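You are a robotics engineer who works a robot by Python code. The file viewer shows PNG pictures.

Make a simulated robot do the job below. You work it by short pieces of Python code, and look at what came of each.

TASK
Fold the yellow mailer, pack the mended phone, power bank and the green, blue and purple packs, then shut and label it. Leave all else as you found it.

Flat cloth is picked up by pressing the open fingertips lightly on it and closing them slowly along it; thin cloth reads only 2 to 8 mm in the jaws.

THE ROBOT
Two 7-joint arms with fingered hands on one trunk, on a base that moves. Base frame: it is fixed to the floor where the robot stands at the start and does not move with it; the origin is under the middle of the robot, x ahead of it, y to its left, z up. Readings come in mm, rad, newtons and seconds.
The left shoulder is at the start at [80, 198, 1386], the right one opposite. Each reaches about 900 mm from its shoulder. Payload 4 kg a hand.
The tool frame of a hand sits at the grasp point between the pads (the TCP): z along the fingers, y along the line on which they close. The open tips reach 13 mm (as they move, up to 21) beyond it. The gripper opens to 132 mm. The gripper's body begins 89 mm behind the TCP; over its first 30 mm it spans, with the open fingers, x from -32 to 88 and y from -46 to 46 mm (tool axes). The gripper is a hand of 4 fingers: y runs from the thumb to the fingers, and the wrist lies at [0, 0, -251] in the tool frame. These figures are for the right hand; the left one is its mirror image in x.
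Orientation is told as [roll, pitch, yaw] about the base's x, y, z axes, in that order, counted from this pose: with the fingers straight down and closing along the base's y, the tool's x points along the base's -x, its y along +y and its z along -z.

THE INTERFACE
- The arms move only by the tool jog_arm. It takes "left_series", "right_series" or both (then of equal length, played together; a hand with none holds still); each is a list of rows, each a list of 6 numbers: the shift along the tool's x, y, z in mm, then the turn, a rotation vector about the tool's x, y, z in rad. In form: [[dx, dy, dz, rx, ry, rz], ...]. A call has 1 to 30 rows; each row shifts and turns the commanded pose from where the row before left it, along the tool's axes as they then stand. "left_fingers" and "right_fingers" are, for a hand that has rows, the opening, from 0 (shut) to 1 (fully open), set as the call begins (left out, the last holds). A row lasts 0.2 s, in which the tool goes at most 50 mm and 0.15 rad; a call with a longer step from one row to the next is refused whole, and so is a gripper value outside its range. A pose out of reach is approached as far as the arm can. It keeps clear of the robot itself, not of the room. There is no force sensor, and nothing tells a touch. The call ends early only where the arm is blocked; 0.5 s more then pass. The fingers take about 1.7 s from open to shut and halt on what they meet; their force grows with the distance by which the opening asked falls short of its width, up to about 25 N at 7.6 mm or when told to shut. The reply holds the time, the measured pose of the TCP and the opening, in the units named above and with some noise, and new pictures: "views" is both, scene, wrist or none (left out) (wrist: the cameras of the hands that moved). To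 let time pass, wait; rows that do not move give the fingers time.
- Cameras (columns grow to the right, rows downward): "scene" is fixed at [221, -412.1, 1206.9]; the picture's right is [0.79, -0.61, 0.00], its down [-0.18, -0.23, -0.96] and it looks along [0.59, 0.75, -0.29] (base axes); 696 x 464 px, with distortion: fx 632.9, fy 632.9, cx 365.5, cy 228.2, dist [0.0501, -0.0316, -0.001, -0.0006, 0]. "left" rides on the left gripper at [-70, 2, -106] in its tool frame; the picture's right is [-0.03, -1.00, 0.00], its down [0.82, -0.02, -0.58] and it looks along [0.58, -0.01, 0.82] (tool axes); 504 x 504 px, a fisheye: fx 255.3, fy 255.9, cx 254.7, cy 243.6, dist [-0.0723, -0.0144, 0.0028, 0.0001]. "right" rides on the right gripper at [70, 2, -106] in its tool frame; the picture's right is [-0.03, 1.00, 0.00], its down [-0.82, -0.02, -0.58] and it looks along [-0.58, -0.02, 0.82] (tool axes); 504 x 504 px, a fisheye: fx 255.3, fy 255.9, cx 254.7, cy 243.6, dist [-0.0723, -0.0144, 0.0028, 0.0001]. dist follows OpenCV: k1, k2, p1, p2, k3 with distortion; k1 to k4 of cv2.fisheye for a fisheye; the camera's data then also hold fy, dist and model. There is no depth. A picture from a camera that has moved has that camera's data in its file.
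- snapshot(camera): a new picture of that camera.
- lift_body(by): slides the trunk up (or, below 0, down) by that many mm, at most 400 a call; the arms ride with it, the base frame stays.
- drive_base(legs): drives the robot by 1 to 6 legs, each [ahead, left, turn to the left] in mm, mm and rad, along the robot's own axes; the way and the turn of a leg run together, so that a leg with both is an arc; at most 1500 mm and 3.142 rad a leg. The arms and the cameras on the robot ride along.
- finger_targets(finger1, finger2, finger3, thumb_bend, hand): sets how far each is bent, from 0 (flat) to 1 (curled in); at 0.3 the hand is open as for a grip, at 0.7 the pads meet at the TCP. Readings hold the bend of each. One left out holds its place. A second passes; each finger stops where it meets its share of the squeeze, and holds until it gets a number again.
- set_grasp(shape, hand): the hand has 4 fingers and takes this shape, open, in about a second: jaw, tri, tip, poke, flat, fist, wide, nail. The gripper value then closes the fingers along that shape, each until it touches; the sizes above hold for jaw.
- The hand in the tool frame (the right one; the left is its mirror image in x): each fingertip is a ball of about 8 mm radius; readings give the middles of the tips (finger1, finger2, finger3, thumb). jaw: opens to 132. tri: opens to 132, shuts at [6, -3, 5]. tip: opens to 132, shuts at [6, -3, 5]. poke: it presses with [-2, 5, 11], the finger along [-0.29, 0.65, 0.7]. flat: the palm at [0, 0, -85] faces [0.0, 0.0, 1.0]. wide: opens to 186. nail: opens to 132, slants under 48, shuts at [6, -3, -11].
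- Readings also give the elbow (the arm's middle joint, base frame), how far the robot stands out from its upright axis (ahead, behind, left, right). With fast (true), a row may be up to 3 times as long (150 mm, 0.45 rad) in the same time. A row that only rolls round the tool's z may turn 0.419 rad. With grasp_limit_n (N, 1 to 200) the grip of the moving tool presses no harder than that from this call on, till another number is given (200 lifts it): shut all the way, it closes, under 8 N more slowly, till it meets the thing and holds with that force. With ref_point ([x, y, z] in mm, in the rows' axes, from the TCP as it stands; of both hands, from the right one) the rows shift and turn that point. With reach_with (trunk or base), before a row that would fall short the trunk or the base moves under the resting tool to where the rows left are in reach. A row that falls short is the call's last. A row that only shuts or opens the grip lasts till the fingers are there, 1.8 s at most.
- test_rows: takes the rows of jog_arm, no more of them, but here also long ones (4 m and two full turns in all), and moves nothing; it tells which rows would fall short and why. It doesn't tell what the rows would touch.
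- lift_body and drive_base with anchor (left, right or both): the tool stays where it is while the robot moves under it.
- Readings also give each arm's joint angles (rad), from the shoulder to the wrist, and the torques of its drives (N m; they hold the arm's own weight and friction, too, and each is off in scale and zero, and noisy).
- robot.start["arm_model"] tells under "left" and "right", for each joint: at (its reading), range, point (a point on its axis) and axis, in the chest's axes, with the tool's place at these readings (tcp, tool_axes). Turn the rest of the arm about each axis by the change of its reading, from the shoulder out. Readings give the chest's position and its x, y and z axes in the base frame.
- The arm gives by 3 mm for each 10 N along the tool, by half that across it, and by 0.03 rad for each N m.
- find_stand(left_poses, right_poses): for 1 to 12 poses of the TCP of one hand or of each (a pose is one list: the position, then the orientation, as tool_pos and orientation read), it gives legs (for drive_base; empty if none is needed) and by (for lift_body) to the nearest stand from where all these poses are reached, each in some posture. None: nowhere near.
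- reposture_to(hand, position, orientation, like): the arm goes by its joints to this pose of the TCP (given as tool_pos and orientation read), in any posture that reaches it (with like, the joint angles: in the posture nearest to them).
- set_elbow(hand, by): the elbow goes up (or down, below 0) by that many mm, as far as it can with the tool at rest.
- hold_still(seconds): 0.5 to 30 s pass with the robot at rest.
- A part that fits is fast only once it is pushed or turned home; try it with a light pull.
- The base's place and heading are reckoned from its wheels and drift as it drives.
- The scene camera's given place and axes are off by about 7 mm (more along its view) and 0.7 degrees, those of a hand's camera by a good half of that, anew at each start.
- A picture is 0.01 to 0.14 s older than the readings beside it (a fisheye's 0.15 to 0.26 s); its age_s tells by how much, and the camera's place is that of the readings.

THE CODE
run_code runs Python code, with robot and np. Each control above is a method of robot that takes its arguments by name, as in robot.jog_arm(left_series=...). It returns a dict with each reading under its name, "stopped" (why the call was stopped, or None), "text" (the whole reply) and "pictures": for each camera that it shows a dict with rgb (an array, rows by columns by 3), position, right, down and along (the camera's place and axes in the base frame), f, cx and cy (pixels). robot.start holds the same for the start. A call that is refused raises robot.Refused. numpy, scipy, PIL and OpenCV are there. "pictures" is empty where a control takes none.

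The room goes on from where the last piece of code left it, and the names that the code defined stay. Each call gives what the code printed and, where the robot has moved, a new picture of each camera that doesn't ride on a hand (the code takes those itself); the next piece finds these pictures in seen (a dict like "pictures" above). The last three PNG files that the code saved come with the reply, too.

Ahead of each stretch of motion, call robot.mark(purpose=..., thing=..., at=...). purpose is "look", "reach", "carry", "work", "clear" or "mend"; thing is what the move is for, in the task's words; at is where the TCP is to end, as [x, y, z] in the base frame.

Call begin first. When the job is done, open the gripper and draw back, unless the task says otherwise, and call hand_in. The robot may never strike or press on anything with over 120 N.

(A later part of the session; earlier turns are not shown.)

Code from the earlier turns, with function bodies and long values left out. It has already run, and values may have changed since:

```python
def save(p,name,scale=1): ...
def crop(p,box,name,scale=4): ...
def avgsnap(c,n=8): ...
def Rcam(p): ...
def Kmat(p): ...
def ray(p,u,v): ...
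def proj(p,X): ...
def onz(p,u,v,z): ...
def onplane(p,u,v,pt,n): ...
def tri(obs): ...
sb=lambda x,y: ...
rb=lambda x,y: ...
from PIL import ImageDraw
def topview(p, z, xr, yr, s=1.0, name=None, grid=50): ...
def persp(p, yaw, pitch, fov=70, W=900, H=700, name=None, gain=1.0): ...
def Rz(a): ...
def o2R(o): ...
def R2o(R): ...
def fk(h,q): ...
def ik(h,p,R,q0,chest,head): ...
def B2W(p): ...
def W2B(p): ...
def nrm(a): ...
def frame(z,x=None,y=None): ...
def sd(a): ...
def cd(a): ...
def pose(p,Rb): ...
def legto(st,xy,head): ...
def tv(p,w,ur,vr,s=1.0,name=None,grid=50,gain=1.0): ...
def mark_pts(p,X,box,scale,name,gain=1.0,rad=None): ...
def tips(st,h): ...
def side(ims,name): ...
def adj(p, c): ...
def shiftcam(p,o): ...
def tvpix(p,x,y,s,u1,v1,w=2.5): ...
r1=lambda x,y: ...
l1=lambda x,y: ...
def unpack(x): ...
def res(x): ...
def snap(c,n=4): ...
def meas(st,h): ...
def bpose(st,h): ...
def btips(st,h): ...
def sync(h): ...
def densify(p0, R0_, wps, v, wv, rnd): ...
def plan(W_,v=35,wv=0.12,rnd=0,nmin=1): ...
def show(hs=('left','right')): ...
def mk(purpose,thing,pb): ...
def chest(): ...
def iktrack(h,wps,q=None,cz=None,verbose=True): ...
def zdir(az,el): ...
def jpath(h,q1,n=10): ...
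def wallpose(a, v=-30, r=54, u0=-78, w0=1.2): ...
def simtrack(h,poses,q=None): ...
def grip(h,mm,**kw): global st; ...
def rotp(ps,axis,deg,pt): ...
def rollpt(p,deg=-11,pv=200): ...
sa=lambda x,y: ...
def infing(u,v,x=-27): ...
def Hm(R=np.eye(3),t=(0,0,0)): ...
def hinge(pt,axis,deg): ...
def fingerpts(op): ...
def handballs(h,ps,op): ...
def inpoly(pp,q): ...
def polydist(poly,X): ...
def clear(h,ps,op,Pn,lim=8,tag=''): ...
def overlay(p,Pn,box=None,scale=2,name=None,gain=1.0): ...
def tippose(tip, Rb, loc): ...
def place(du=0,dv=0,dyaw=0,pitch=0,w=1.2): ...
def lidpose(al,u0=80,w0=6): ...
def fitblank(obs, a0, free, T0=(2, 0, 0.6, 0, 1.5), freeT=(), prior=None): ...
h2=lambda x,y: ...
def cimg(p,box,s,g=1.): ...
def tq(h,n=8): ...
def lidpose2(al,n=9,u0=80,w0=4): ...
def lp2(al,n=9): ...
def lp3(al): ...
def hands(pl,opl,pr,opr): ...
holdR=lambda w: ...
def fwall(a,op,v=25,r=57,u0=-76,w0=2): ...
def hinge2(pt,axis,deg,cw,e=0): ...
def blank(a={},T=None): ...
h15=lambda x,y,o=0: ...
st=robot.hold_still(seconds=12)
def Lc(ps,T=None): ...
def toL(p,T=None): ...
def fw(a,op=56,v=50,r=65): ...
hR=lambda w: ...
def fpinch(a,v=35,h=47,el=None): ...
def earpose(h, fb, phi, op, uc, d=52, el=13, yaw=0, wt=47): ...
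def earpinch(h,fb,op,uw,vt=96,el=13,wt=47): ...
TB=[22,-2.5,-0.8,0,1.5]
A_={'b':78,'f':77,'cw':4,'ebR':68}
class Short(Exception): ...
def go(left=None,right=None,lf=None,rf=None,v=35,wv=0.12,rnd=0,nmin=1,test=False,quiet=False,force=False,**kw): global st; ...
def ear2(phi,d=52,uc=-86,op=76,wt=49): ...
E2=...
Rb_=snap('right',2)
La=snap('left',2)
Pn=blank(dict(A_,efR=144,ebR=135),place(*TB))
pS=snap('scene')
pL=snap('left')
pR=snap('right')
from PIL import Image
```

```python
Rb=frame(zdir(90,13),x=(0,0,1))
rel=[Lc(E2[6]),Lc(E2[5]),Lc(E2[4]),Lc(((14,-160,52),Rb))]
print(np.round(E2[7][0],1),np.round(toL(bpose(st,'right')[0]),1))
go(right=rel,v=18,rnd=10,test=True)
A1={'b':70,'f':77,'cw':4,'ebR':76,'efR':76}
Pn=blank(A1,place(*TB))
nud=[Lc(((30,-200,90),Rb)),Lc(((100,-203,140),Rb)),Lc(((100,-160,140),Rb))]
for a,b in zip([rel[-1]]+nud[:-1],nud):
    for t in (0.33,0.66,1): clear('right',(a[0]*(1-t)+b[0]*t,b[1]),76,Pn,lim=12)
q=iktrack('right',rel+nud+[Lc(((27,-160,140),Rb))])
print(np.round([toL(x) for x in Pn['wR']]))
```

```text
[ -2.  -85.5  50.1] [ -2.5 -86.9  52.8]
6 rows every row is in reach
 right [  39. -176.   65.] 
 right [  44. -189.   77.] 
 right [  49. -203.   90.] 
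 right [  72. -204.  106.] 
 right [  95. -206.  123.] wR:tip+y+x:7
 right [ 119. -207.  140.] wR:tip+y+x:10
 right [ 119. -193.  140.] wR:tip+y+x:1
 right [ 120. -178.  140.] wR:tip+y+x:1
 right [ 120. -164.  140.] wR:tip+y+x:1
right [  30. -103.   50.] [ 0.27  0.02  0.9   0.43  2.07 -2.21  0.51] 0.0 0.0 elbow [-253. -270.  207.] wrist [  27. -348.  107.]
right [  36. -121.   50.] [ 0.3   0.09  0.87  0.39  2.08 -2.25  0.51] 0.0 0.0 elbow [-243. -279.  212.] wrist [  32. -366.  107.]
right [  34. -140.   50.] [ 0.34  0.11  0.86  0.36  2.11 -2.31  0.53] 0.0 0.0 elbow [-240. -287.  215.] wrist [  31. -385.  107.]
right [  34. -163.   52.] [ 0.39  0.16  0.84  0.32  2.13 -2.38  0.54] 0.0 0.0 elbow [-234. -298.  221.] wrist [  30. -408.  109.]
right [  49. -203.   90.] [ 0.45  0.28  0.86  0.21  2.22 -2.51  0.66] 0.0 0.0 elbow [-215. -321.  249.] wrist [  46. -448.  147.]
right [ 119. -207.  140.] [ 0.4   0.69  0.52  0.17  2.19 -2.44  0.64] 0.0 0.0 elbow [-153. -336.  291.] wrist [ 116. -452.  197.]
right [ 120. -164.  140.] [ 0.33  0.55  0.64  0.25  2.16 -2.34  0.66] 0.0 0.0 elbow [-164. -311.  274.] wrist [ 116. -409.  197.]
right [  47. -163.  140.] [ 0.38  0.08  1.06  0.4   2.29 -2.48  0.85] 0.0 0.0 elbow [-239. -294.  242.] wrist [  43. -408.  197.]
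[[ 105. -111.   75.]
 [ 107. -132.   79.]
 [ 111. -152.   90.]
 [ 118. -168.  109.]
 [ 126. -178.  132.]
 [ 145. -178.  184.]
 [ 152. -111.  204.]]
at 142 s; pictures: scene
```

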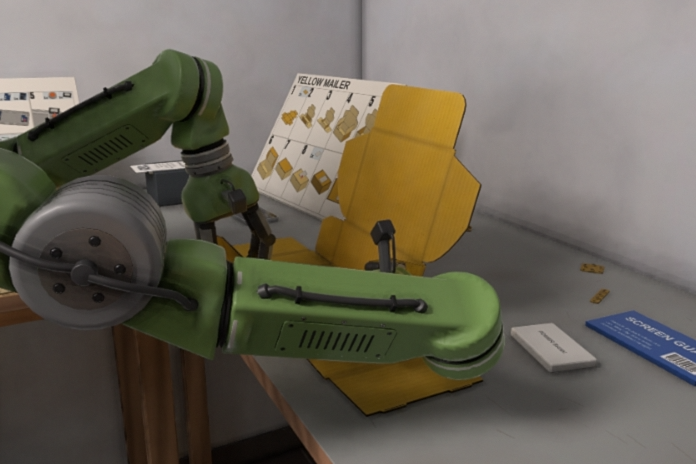

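```python
mk('clear','yellow mailer: right ears',rel[-1][0])
go(right=rel,v=16,rnd=10)
pS=snap('scene'); pL=snap('left'); pR=snap('right')
Pn=blank(A1,place(*TB))
overlay(pS,Pn,name='s.png'); overlay(pL,Pn,name='l.png'); overlay(pR,Pn,name='r.png')
```

```text
NOTE ["right joints allow a turn about the tool's z of: [2.443, -3.84]"]
right tcp [  33.2 -163.7   52.8] z [ 0.01  0.98 -0.21] x [0.   0.21 0.98] err [-0.6 -1.   0.8] 0.011 w 75.8 q [ 0.39  0.15  0.85  0.32  2.16 -2.4   0.57]
t 143.5 chest [155.2, 336.3, 1294.7] stopped None
at 143 s; pictures: scene, s.png, l.png, r.png
```

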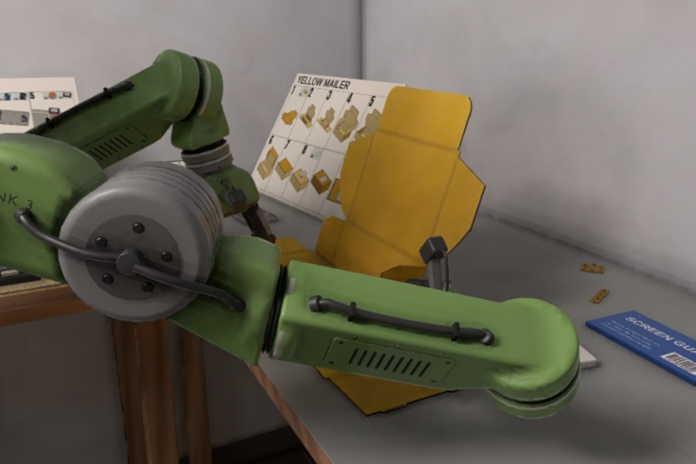

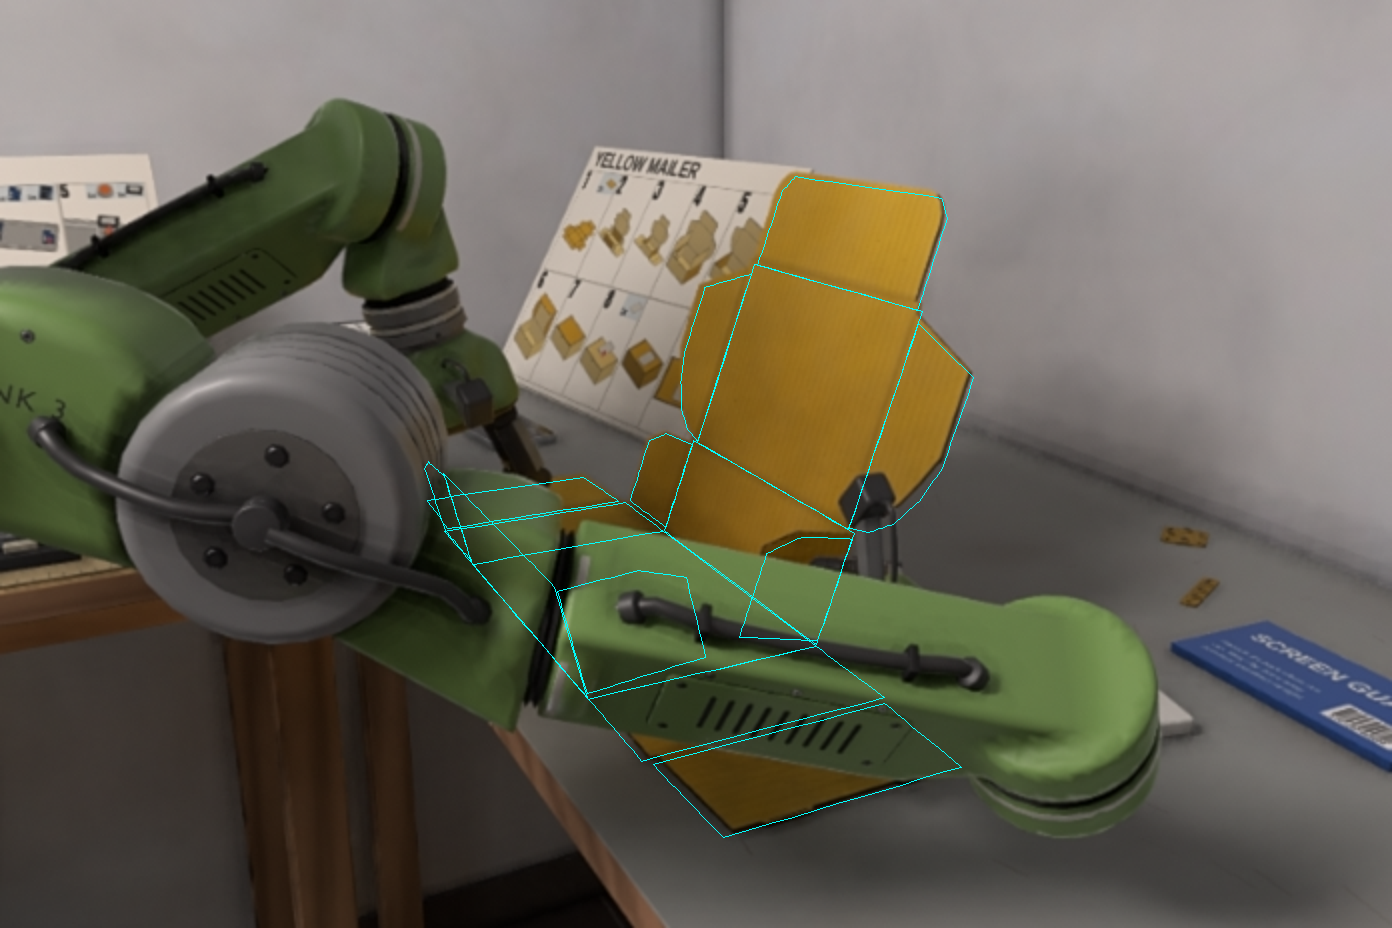

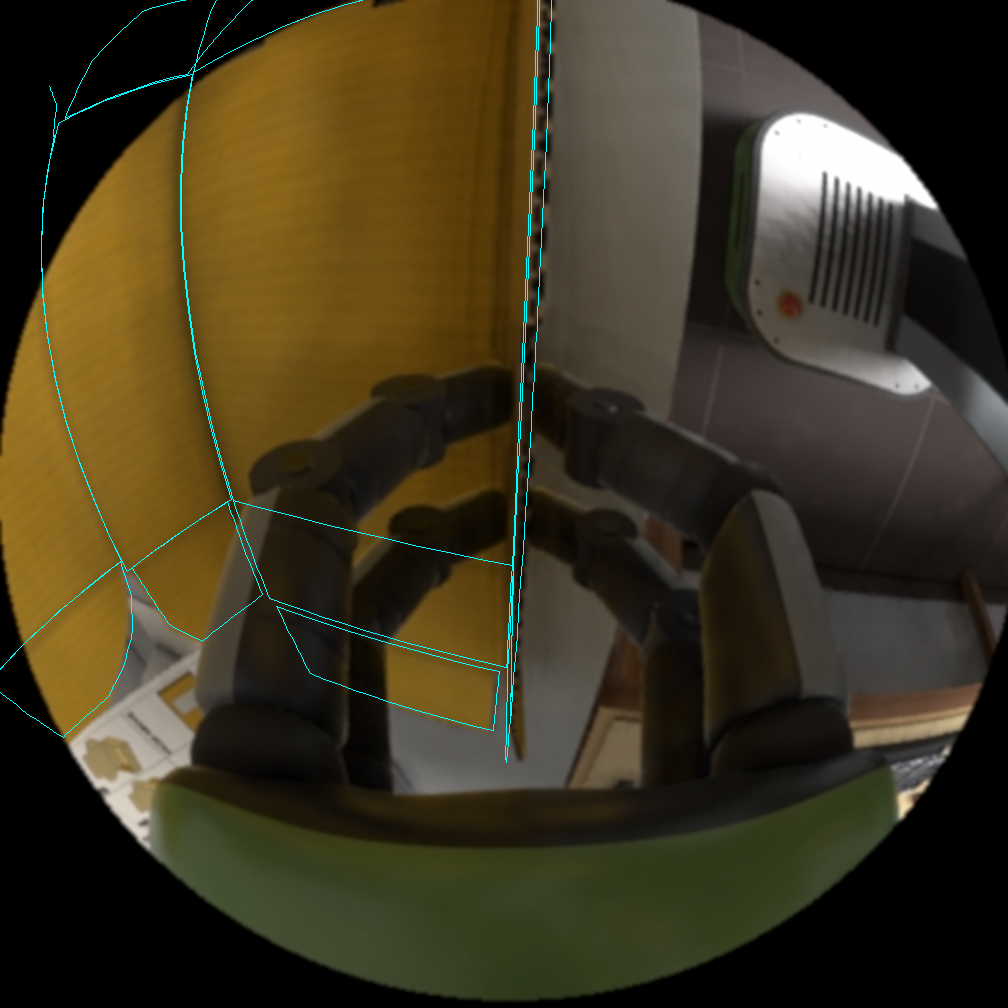

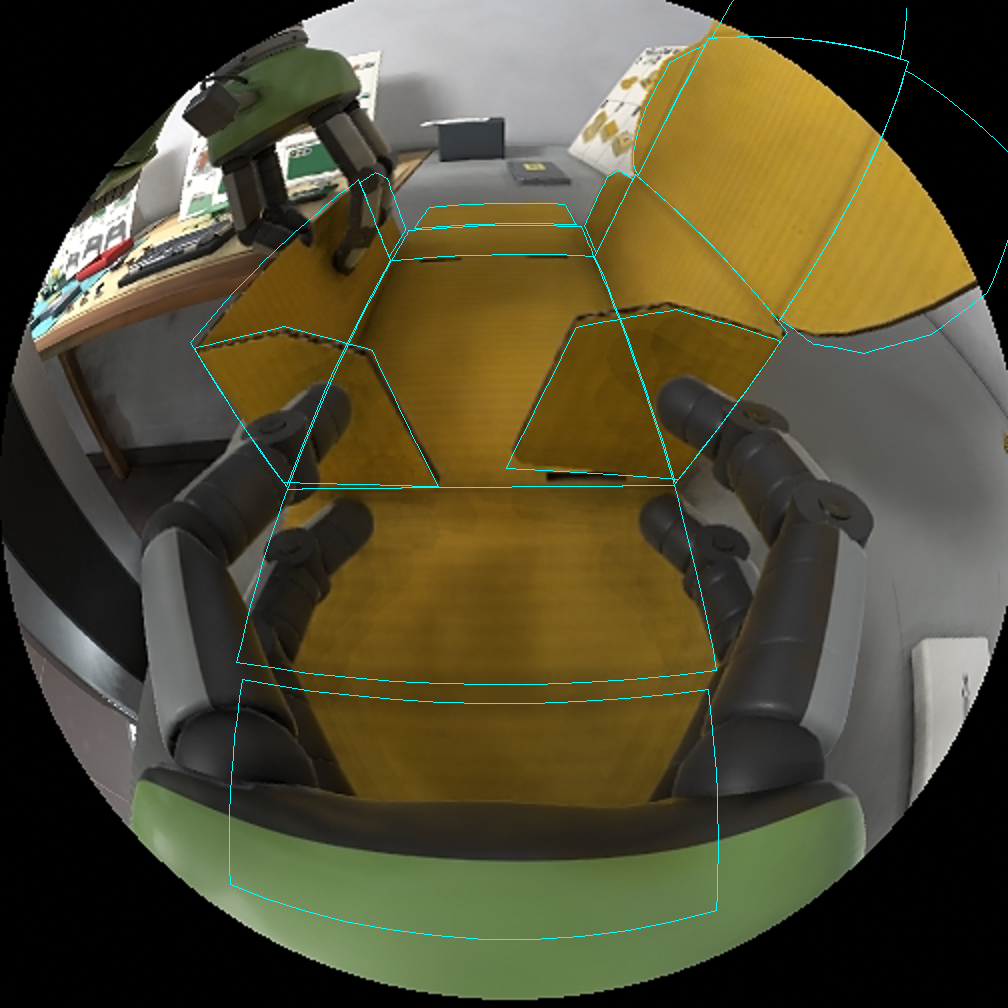

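```python
mk('work','yellow mailer: back wall upright',Lc(((30,-160,140),Rb))[0])
go(right=[Lc(((35,-198,88),Rb)),Lc(((108,-206,138),Rb)),Lc(((108,-160,140),Rb)),Lc(((85,-158,140),Rb))],v=35,rnd=14,quiet=True)
go(right=[Lc(((34,-158,140),Rb))],v=16)
pS=snap('scene'); pR=snap('right')
A2=dict(A1,b=86,ebR=82,efR=79,lid=6)
Pn=blank(A2,place(*TB))
overlay(pS,Pn,name='s.png'); overlay(pR,Pn,name='r.png')
```

```text
NOTE ["right joints allow a turn about the tool's z of: [2.269, -4.014]"]
NOTE ["right joints allow a turn about the tool's z of: [2.269, -4.189]"]
right tcp [  53.6 -161.6  140.6] z [ 0.01  0.98 -0.22] x [0.   0.22 0.98] err [-0.2 -0.7  0.6] 0.008 w 76.4 q [ 0.37  0.11  0.97  0.48  2.32 -2.49  0.9 ]
t 147.5 chest [155.7, 337.0, 1295.8] stopped None
at 148 s; pictures: scene, s.png, r.png
```

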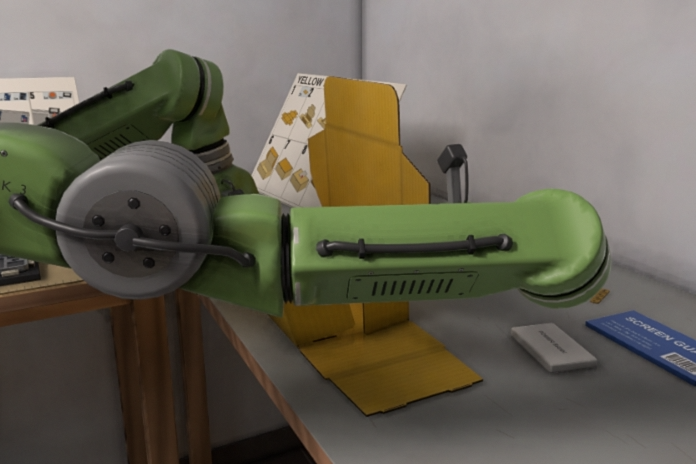

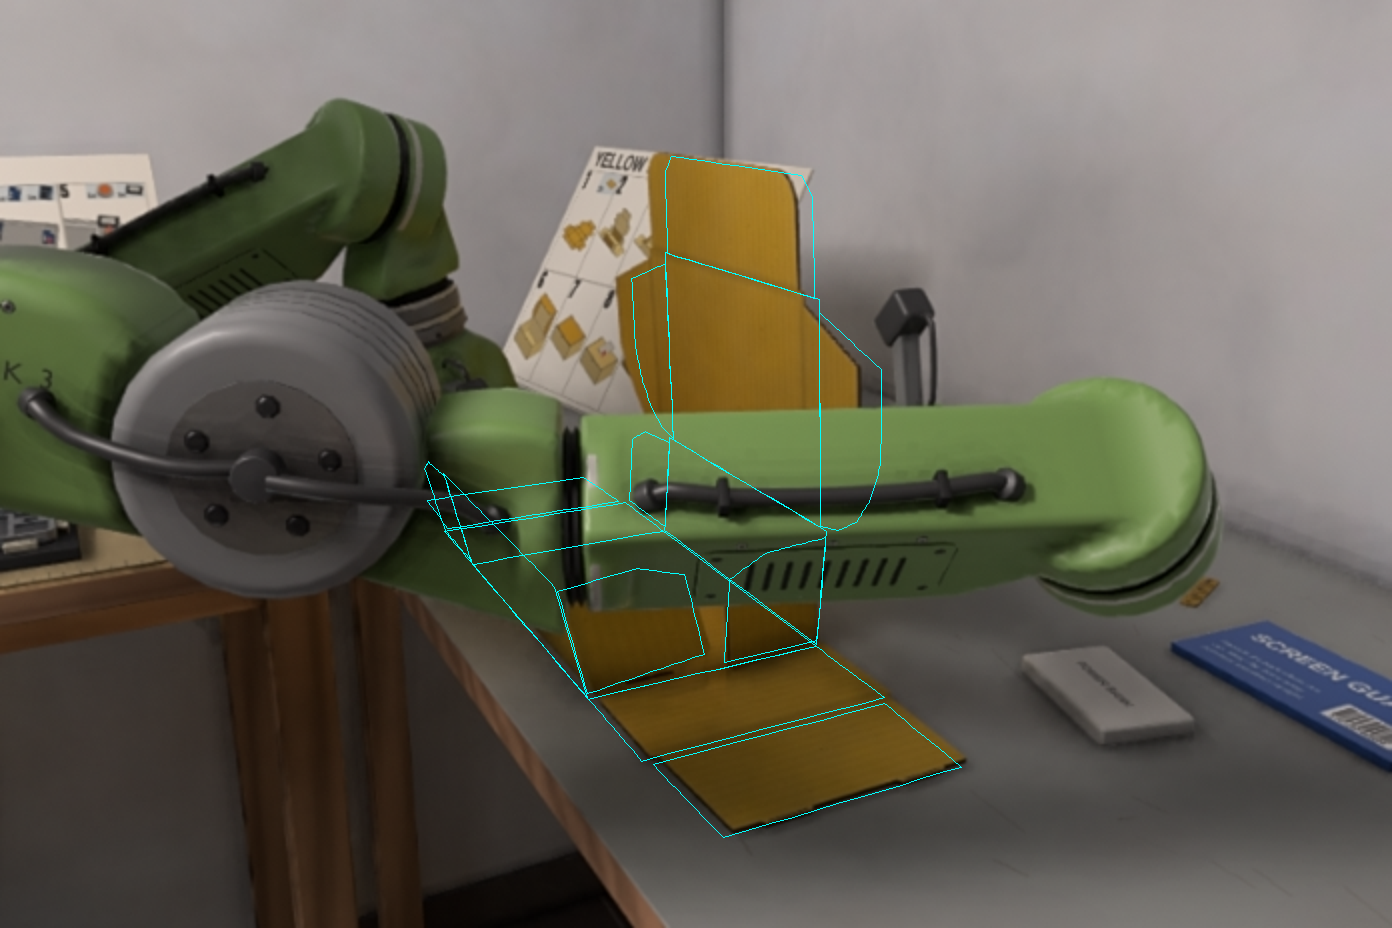

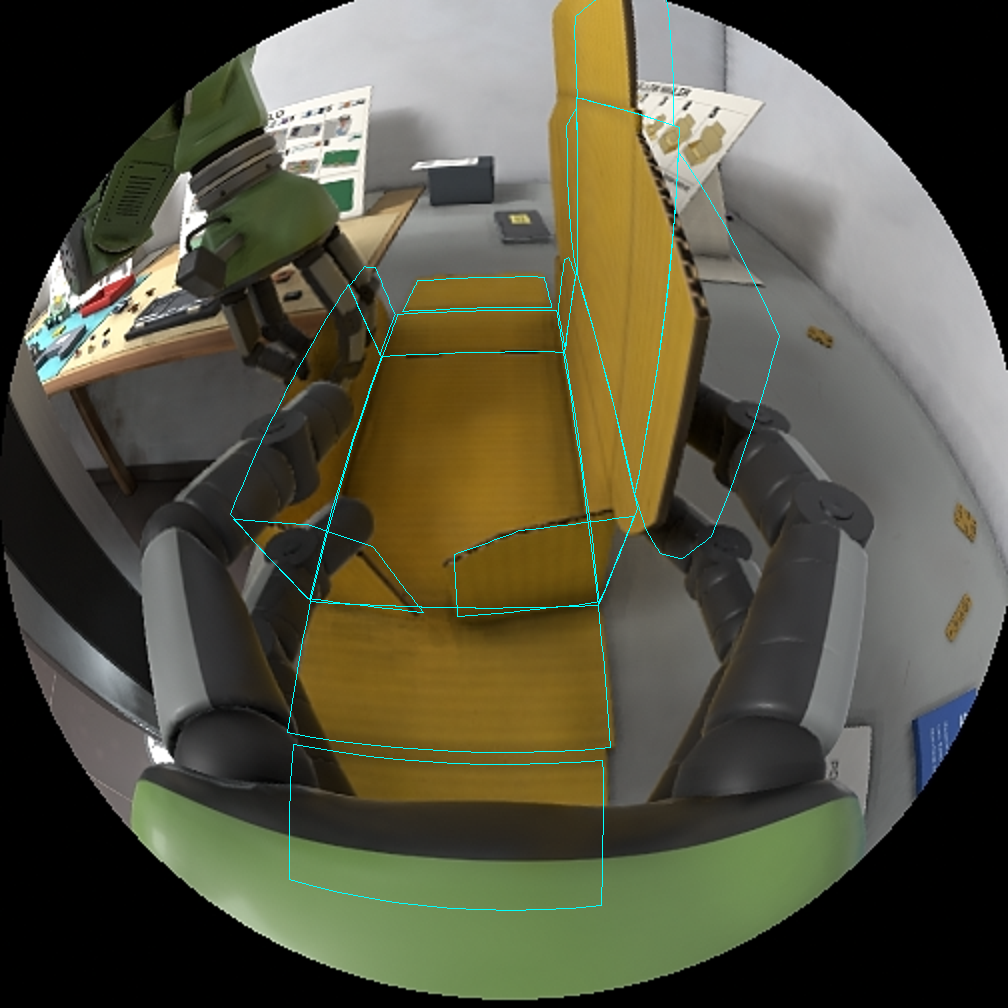

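```python
mk('clear','yellow mailer: back wall',Lc(((80,-205,135),Rb))[0])
go(right=[Lc(((78,-160,140),Rb))],v=7,quiet=True)
go(right=[Lc(((84,-170,140),Rb)),Lc(((82,-205,135),Rb))],v=25,rnd=8)
pS=snap('scene'); pR=snap('right')
A2=dict(A1,b=78,ebR=80,efR=79,lid=0)
Pn=blank(A2,place(*TB))
overlay(pS,Pn,name='s.png'); overlay(pR,Pn,name='r.png')
```

```text
NOTE ["right joints allow a turn about the tool's z of: [2.269, -4.014]"]
NOTE ["right joints allow a turn about the tool's z of: [2.269, -4.014]"]
right tcp [ 100.7 -208.8  135.7] z [ 0.01  0.98 -0.21] x [0.   0.21 0.98] err [-0.4 -0.2  0.7] 0.012 w 75.7 q [ 0.42  0.53  0.63  0.27  2.28 -2.52  0.76]
t 150.4 chest [156.0, 336.6, 1295.8] stopped None
at 150 s; pictures: scene, s.png, r.png
```

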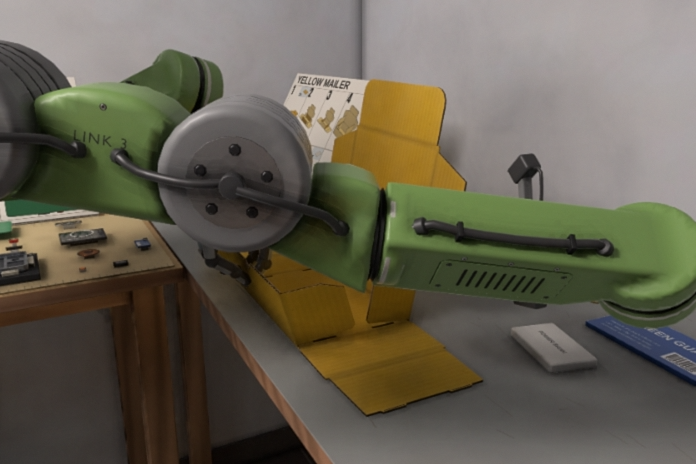

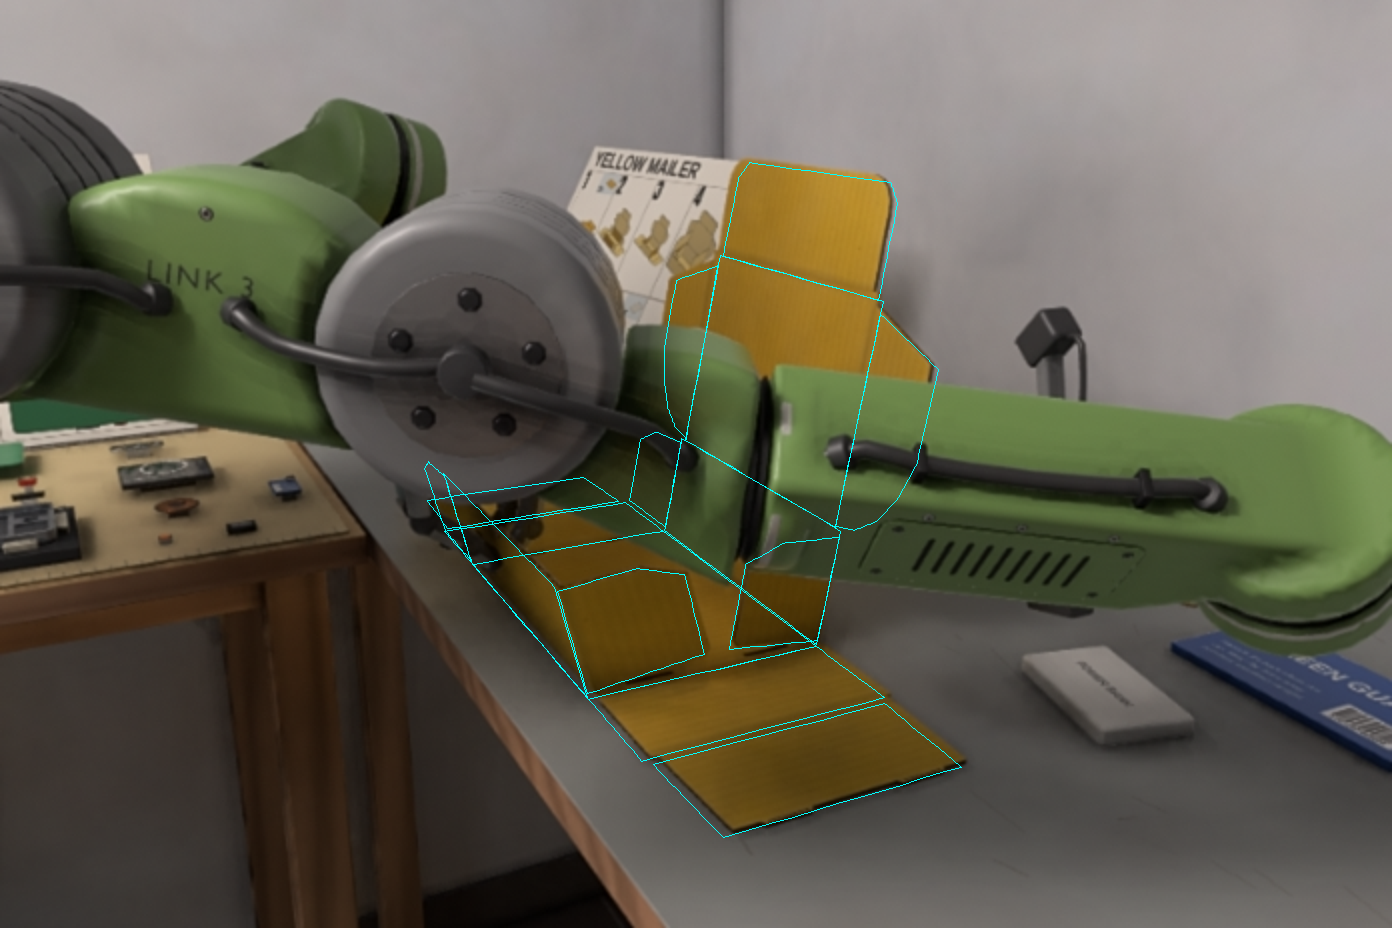

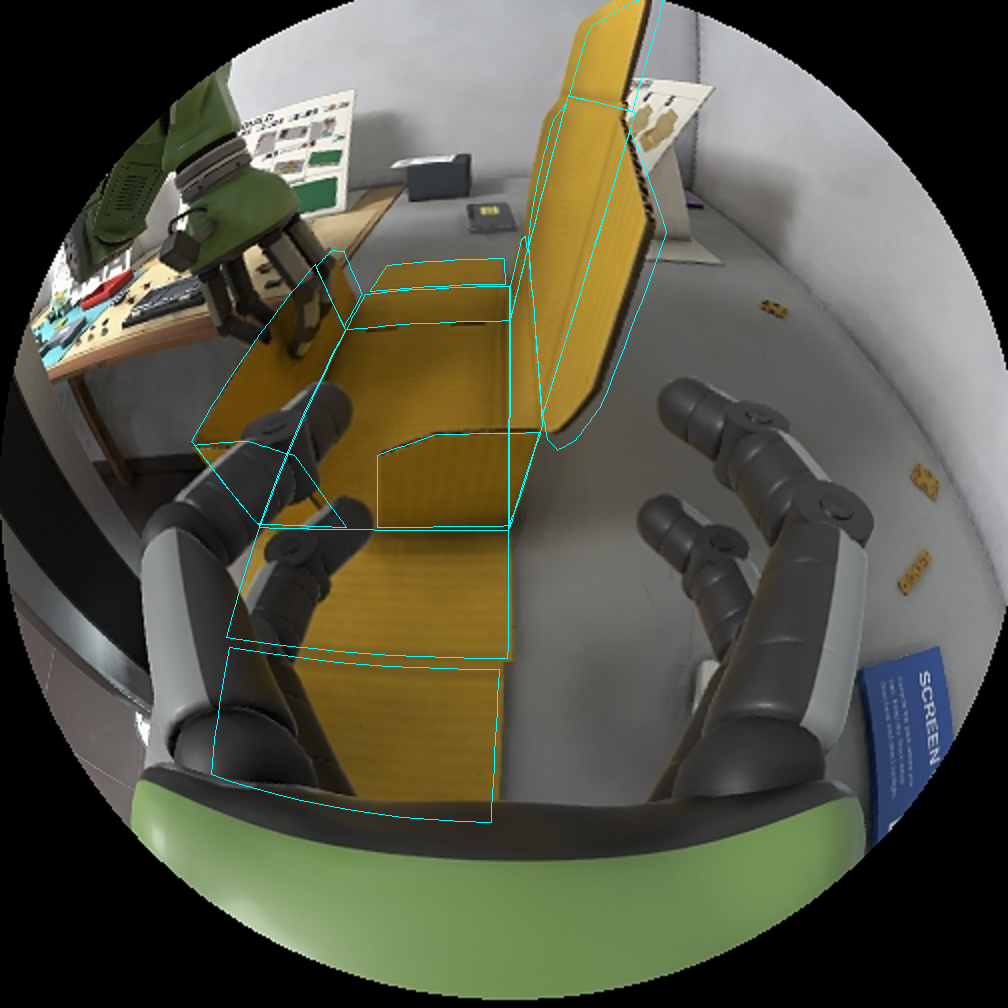

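```python
from scipy.optimize import minimize
def balls2(v,w,el,op):
    fp=fingerpts(op); B=[]
    z=np.array([cd(el),-sd(el)]); y=np.array([sd(el),cd(el)])
    for sy in (1,-1):
        for k,r in enumerate((11,9.5,8)):
            for t in np.linspace(0,1,7):
                yy,zz=np.array(fp[k])*(1-t)+np.array(fp[k+1])*t
                B.append((*(np.array([v,w])+y*yy*sy+z*zz),r))
    for yy in np.linspace(-38,38,9): B.append((*(np.array([v,w])+y*yy+z*-94),9))
    return np.array(B)
LL=np.array([78,6,80.])
def chain(th):
    c=np.cumsum(th); d=np.stack([-np.cos(c),np.sin(c)],1); P=np.vstack([[-119,1.4],[-119,1.4]+np.cumsum(d*LL[:,None],0)]); return P,d
def sim2(keys,kr=1.0,mu=0.5,ds=2.0,th0=(0.3,0.05,0.05),draw=None,yd=69,every=1):
    K=np.array([1,kr,kr])*250/np.radians(69); Y=np.radians(yd); th=np.array(th0,float); tp=np.zeros(3); out=[]; Np=None; Bp=None; ims=[]
    def pen(th,B):
        P,d=chain(th); rel=B[:,None,:2]-P[None,:3]; s=np.clip((rel*d[None]).sum(2),0,LL[None]); D=np.linalg.norm(rel-s[...,None]*d[None],axis=2)
        return np.maximum(0,B[:,2:3]+1.35-D),s,P,d
    for ki,(a,b) in enumerate(zip(keys[:-1],keys[1:])):
        a=np.array(a,float); b=np.array(b,float); n=int(max(np.linalg.norm((b-a)[:2]),abs(b-a)[2],abs(b-a)[3]/2)/ds)+1
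        for t in np.linspace(0,1,n+1)[1:]:
            x=a+(b-a)*t; B=balls2(*x); 
            if Bp is not None: pp,sp,Pp,dp=pen(th,Bp); Np=pp*5; sraw=((Bp[:,None,:2]-Pp[None,:3])*dp[None]).sum(2); Nf=max(0,1-Pp[3,1])*5
            def E(q):
                p,s,P,d=pen(q,B); e=np.abs(q-tp); Eh=np.where(e<Y,0.5*K*e**2,K*Y*(e-Y/2)).sum()
                En=Eh+2.5*(p**2).sum()+2.5*max(0,1-P[3,1])**2+0.5*180*max(0,q[0]-np.radians(80))**2+2e4*max(0,q[1]+q[2]-np.pi)**2
                if Bp is not None:
                    sl=((B[:,None,:2]-P[None,:3])*d[None]).sum(2)-sraw; En+=mu*(Np*np.sqrt(sl**2+0.04)).sum()+0.3*Nf*np.sqrt((P[3,0]-Pp[3,0])**2+.04)
                return En
            r=minimize(lambda z:E(th+z*0.01),np.zeros(3),method='Nelder-Mead',options=dict(initial_simplex=np.vstack([np.zeros(3),np.eye(3)*.5]),xatol=.01,fatol=1e-4)); th=th+r.x*0.01
            e=th-tp; tp=np.where(np.abs(e)>Y,th-np.sign(e)*Y,tp); Bp=B
        p,s,P,d=pen(th,B); i,j=np.unravel_index(p.argmax(),p.shape)
        print(np.round(b),'ang',np.degrees(th).round(),'sum',np.degrees(th.sum()).round(),'F',round(p.sum()*5,1),'on',j,'s',s[i,j].round(),'tip',P[3].round())
        im=Image.new('RGB',(330,260),'white'); dr=ImageDraw.Draw(im); f=lambda q:(q[0]+330,250-q[1])
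        for q in B: dr.ellipse([f(q)[0]-q[2],f(q)[1]-q[2],f(q)[0]+q[2],f(q)[1]+q[2]],fill=(150,150,150))
        dr.line([f((0,1))]+[f(q) for q in P],fill=(200,120,0),width=3); dr.line([f((-330,0)),f((0,-1))],fill='black'); ims.append(im)
    if draw:
        o=Image.new('RGB',(330*4,260*((len(ims)+3)//4)),'white')
        for i,im in enumerate(ims): o.paste(im,(330*(i%4),260*(i//4)))
        o.save(draw)
keys=[(-255,26,28,0),(-254,27,28,0),(-234,75,25,0),(-195,112,22,0),(-150,130,30,0),(-110,132,48,0),(-78,114,70,0),(-68,97,85,0),(-103,97,88,56),(-103,70,88,56),(-103,45,88,56),(-103,30,88,56),(-116,30,88,6)]
sim2(keys,draw='sim.png')
```

```text
[-254.   27.   28.    0.] ang [5. 6. 6.] sum 17.0 F 14.9 on 2 s 48.0 tip [-279.   34.]
[-234.   75.   25.    0.] ang [31.  3.  2.] sum 36.0 F 15.0 on 2 s 46.0 tip [-256.   92.]
[-195.  112.   22.    0.] ang [60. -2. -8.] sum 50.0 F 31.7 on 2 s 43.0 tip [-213.  135.]
[-150.  130.   30.    0.] ang [ 86.  -7. -18.] sum 61.0 F 47.1 on 2 s 43.0 tip [-164.  155.]
[-110.  132.   48.    0.] ang [106. -10. -18.] sum 77.0 F 34.7 on 2 s 43.0 tip [-116.  160.]
[-78. 114.  70.   0.] ang [121. -12. -18.] sum 91.0 F 22.1 on 2 s 32.0 tip [-76. 154.]
[-68.  97.  85.   0.] ang [122.  -4. -11.] sum 108.0 F 23.2 on 2 s 18.0 tip [-50. 149.]
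[-103.   97.   88.   56.] ang [82.  5.  3.] sum 91.0 F 1.1 on 2 s 6.0 tip [-129.  165.]
[-103.   70.   88.   56.] ang [79.  3. 11.] sum 94.0 F 76.3 on 2 s 80.0 tip [-129.  164.]
[-103.   45.   88.   56.] ang [74.  5. 24.] sum 103.0 F 90.0 on 2 s 58.0 tip [-124.  160.]
[-103.   30.   88.   56.] ang [71. 35.  3.] sum 109.0 F 110.3 on 2 s 46.0 tip [-117.  156.]
[-116.   30.   88.    6.] ang [83. -9. -1.] sum 73.0 F 104.7 on 2 s 39.0 tip [-153.  161.]
at 150 s; pictures: sim.png
```

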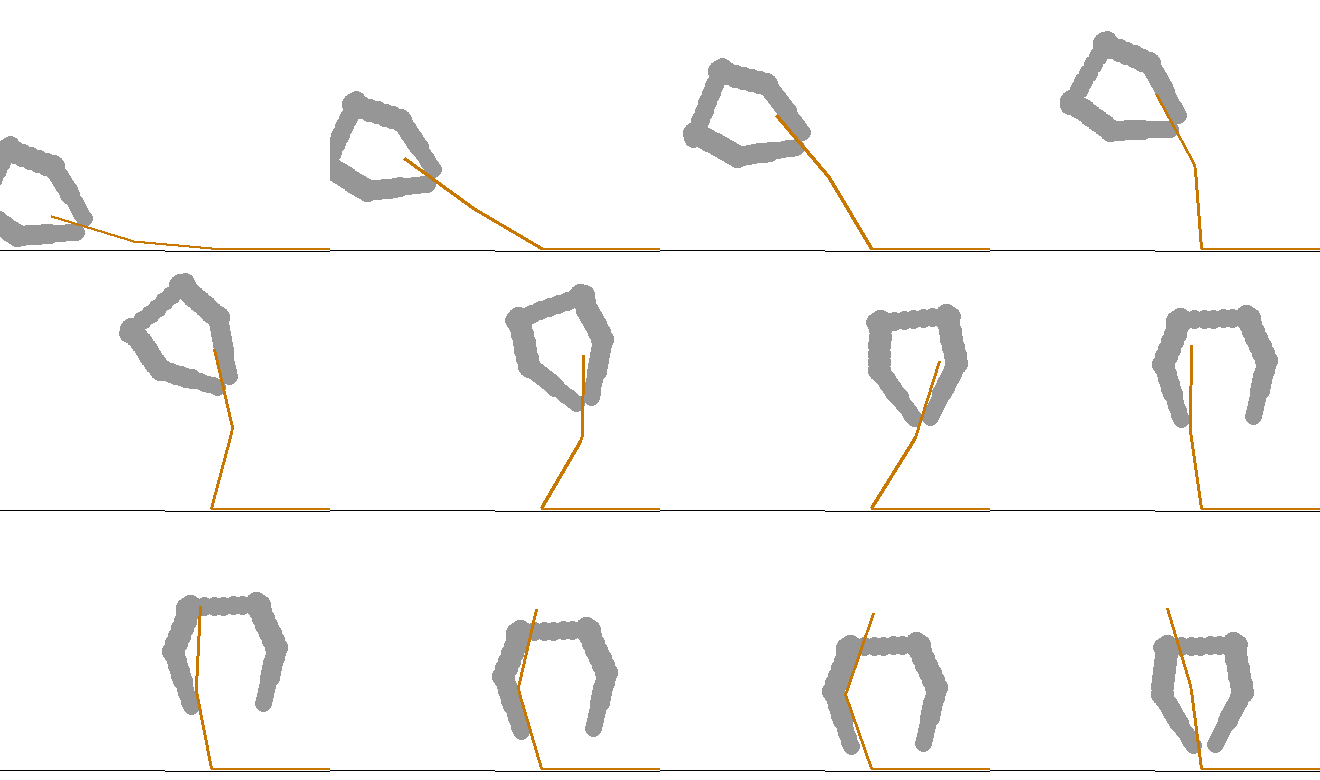

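```python
def lowtip(v,w,el,op):
    # TCP such that the -y tip is at (v,w)
    z=np.array([cd(el),-sd(el)]); y=np.array([sd(el),cd(el)]); p=np.array([v,w])+y*(8+op/2)-z*5; return (p[0],p[1],el,op)
def uptip(v,w,el,op):
    z=np.array([cd(el),-sd(el)]); y=np.array([sd(el),cd(el)]); p=np.array([v,w])-y*(8+op/2)-z*5; return (p[0],p[1],el,op)
keys=[lowtip(-255,14,18,44),lowtip(-254,15,18,44),lowtip(-240,55,15,44),lowtip(-205,95,12,44),lowtip(-160,118,12,44),lowtip(-125,122,18,30),uptip(-92,130,40,0),uptip(-68,108,65,0),uptip(-62,88,85,0),uptip(-66,88,88,56),(-103,60,88,56),(-103,32,88,56),(-116,32,88,6)]
sim2(keys,draw='sim.png',th0=(0.19,0,0))
```

```text
[-249.   45.   18.   44.] ang [7. 3. 3.] sum 13.0 F 0.2 on 2 s 51.0 tip [-280.   31.]
[-237.   85.   15.   44.] ang [21.  9.  8.] sum 38.0 F 0.6 on 2 s 48.0 tip [-260.   82.]
[-204.  125.   12.   44.] ang [40. 16. 14.] sum 70.0 F 1.1 on 2 s 44.0 tip [-209.  132.]
[-159.  148.   12.   44.] ang [58. 23. 21.] sum 103.0 F 1.6 on 2 s 43.0 tip [-143.  152.]
[-123.  145.   18.   30.] ang [69. 31. 28.] sum 128.0 F 2.0 on 2 s 46.0 tip [-97. 143.]
[-101.  127.   40.    0.] ang [75. 37. 33.] sum 145.0 F 2.3 on 2 s 49.0 tip [-72. 128.]
[-77. 109.  65.   0.] ang [78. 48. 43.] sum 169.0 F 2.8 on 2 s 52.0 tip [-53.  98.]
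[-70.  92.  85.   0.] ang [76. 57. 51.] sum 184.0 F 3.1 on 2 s 56.0 tip [-54.  76.]
[-102.   92.   88.   56.] ang [32. 61. 57.] sum 151.0 F 3.6 on 2 s 58.0 tip [-115.   89.]
[-103.   60.   88.   56.] ang [16. 82. 65.] sum 164.0 F 3.9 on 2 s 59.0 tip [-116.   51.]
[-103.   32.   88.   56.] ang [ -2. 104.  66.] sum 167.0 F 3.9 on 2 s 60.0 tip [-118.   22.]
[-116.   32.   88.    6.] ang [ 11. 108.  64.] sum 184.0 F 3.3 on 2 s 65.0 tip [-113.   17.]
at 150 s; pictures: sim.png
```

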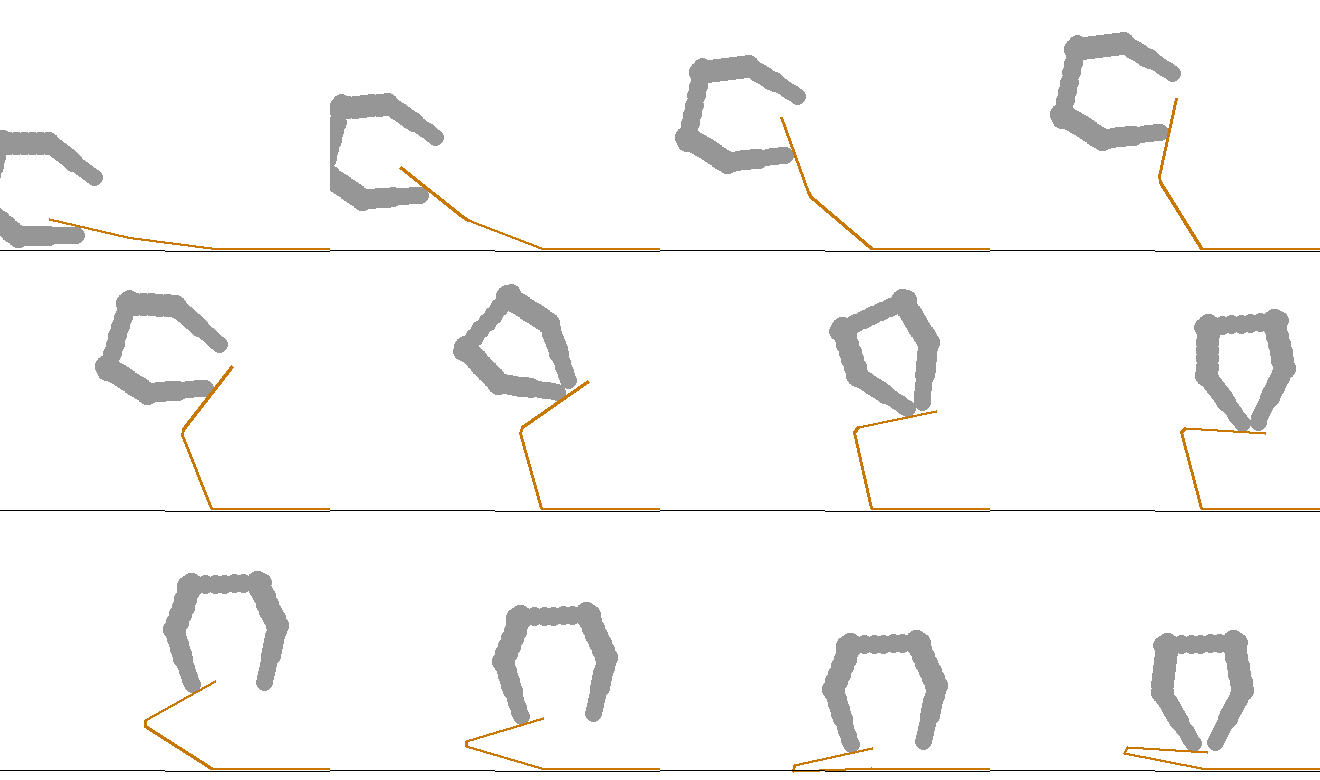

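```python
keys=[lowtip(-255,14,18,44),lowtip(-254,15,18,44),lowtip(-238,55,15,44),lowtip(-200,90,12,44),lowtip(-160,102,10,44),lowtip(-135,98,10,44),lowtip(-130,84,16,44),lowtip(-130,68,28,50),lowtip(-130,60,50,54),lowtip(-130,54,72,54),lowtip(-130,45,87,50),lowtip(-130,38,90,25),lowtip(-129,38,90,7)]
sim2(keys,draw='sim.png',th0=(0.19,0,0))
sim2(keys,draw='sim2.png',th0=(0.19,0,0),kr=0.5)
sim2(keys,draw='sim3.png',th0=(0.19,0,0),kr=3)
```

```text
[-249.   45.   18.   44.] ang [7. 3. 3.] sum 13.0 F 0.2 on 2 s 51.0 tip [-280.   31.]
[-235.   85.   15.   44.] ang [22.  9.  8.] sum 39.0 F 0.6 on 2 s 46.0 tip [-259.   84.]
[-199.  120.   12.   44.] ang [42. 16. 14.] sum 72.0 F 1.4 on 2 s 36.0 tip [-205.  135.]
[-160.  132.   10.   44.] ang [57. 29. 24.] sum 110.0 F 3.5 on 2 s 28.0 tip [-134.  148.]
[-135.  128.   10.   44.] ang [63. 46. 39.] sum 147.0 F 5.1 on 2 s 27.0 tip [-86. 120.]
[-127.  114.   16.   44.] ang [57. 65. 52.] sum 173.0 F 8.3 on 2 s 30.0 tip [-80.  81.]
[-119.   99.   28.   50.] ang [36. 74. 63.] sum 173.0 F 4.1 on 2 s 51.0 tip [-101.   63.]
[-106.   86.   50.   54.] ang [26. 80. 64.] sum 170.0 F 3.6 on 2 s 60.0 tip [-108.   55.]
[-98.  70.  72.  54.] ang [20. 85. 64.] sum 169.0 F 3.5 on 2 s 63.0 tip [-112.   49.]
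[-97.  52.  87.  50.] ang [13. 92. 65.] sum 170.0 F 3.4 on 2 s 66.0 tip [-114.   39.]
[-110.   43.   90.   25.] ang [ 8. 97. 65.] sum 170.0 F 3.4 on 2 s 67.0 tip [-116.   32.]
[-118.   43.   90.    7.] ang [ 8. 97. 65.] sum 170.0 F 3.3 on 2 s 68.0 tip [-116.   31.]
[-249.   45.   18.   44.] ang [6. 5. 4.] sum 15.0 F 0.2 on 2 s 51.0 tip [-280.   32.]
[-235.   85.   15.   44.] ang [18. 14. 13.] sum 45.0 F 0.5 on 2 s 47.0 tip [-255.   85.]
[-199.  120.   12.   44.] ang [32. 29. 25.] sum 86.0 F 1.0 on 2 s 43.0 tip [-193.  128.]
[-160.  132.   10.   44.] ang [40. 45. 40.] sum 124.0 F 1.4 on 2 s 48.0 tip [-134.  124.]
[-135.  128.   10.   44.] ang [32. 58. 53.] sum 143.0 F 1.3 on 2 s 70.0 tip [-121.   97.]
[-127.  114.   16.   44.] ang [25. 65. 61.] sum 151.0 F 1.4 on 2 s 74.0 tip [-120.   79.]
[-119.   99.   28.   50.] ang [15. 74. 66.] sum 155.0 F 1.5 on 2 s 75.0 tip [-122.   62.]
[-106.   86.   50.   54.] ang [10. 80. 66.] sum 156.0 F 1.5 on 2 s 76.0 tip [-123.   53.]
[-98.  70.  72.  54.] ang [ 6. 84. 67.] sum 156.0 F 1.6 on 2 s 77.0 tip [-123.   47.]
[-97.  52.  87.  50.] ang [-0. 90. 68.] sum 157.0 F 1.6 on 2 s 76.0 tip [-123.   38.]
[-110.   43.   90.   25.] ang [-4. 94. 69.] sum 158.0 F 1.7 on 2 s 76.0 tip [-123.   31.]
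[-118.   43.   90.    7.] ang [-2. 95. 68.] sum 161.0 F 1.7 on 2 s 75.0 tip [-121.   31.]
[-249.   45.   18.   44.] ang [9. 1. 1.] sum 11.0 F 0.2 on 2 s 51.0 tip [-281.   30.]
[-235.   85.   15.   44.] ang [26.  3.  3.] sum 32.0 F 0.7 on 2 s 46.0 tip [-262.   81.]
[-199.  120.   12.   44.] ang [49.  6.  5.] sum 59.0 F 1.5 on 2 s 35.0 tip [-215.  133.]
[-160.  132.   10.   44.] ang [71.  4.  3.] sum 77.0 F 4.4 on 2 s 24.0 tip [-164.  159.]
[-135.  128.   10.   44.] ang [ 89.  -9. -11.] sum 70.0 F 9.3 on 2 s 17.0 tip [-149.  160.]
[-127.  114.   16.   44.] ang [ 89. -11. -13.] sum 65.0 F 7.2 on 2 s 3.0 tip [-154.  158.]
[-119.   99.   28.   50.] ang [ 88. -11. -11.] sum 65.0 F 9.0 on 0 s 67.0 tip [-157.  158.]
[-106.   86.   50.   54.] ang [87. -3. -3.] sum 81.0 F 6.6 on 0 s 59.0 tip [-137.  164.]
[-98.  70.  72.  54.] ang [84. 10. 14.] sum 108.0 F 68.2 on 0 s 53.0 tip [-101.  161.]
[-97.  52.  87.  50.] ang [81. 15. 38.] sum 134.0 F 157.2 on 0 s 45.0 tip [-75. 142.]
[-110.   43.   90.   25.] ang [77.  8. 55.] sum 141.0 F 304.7 on 2 s 78.0 tip [-75. 134.]
[-118.   43.   90.    7.] ang [79. 21. 42.] sum 141.0 F 217.8 on 2 s 64.0 tip [-71. 134.]
at 150 s; pictures: sim.png, sim2.png, sim3.png
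```

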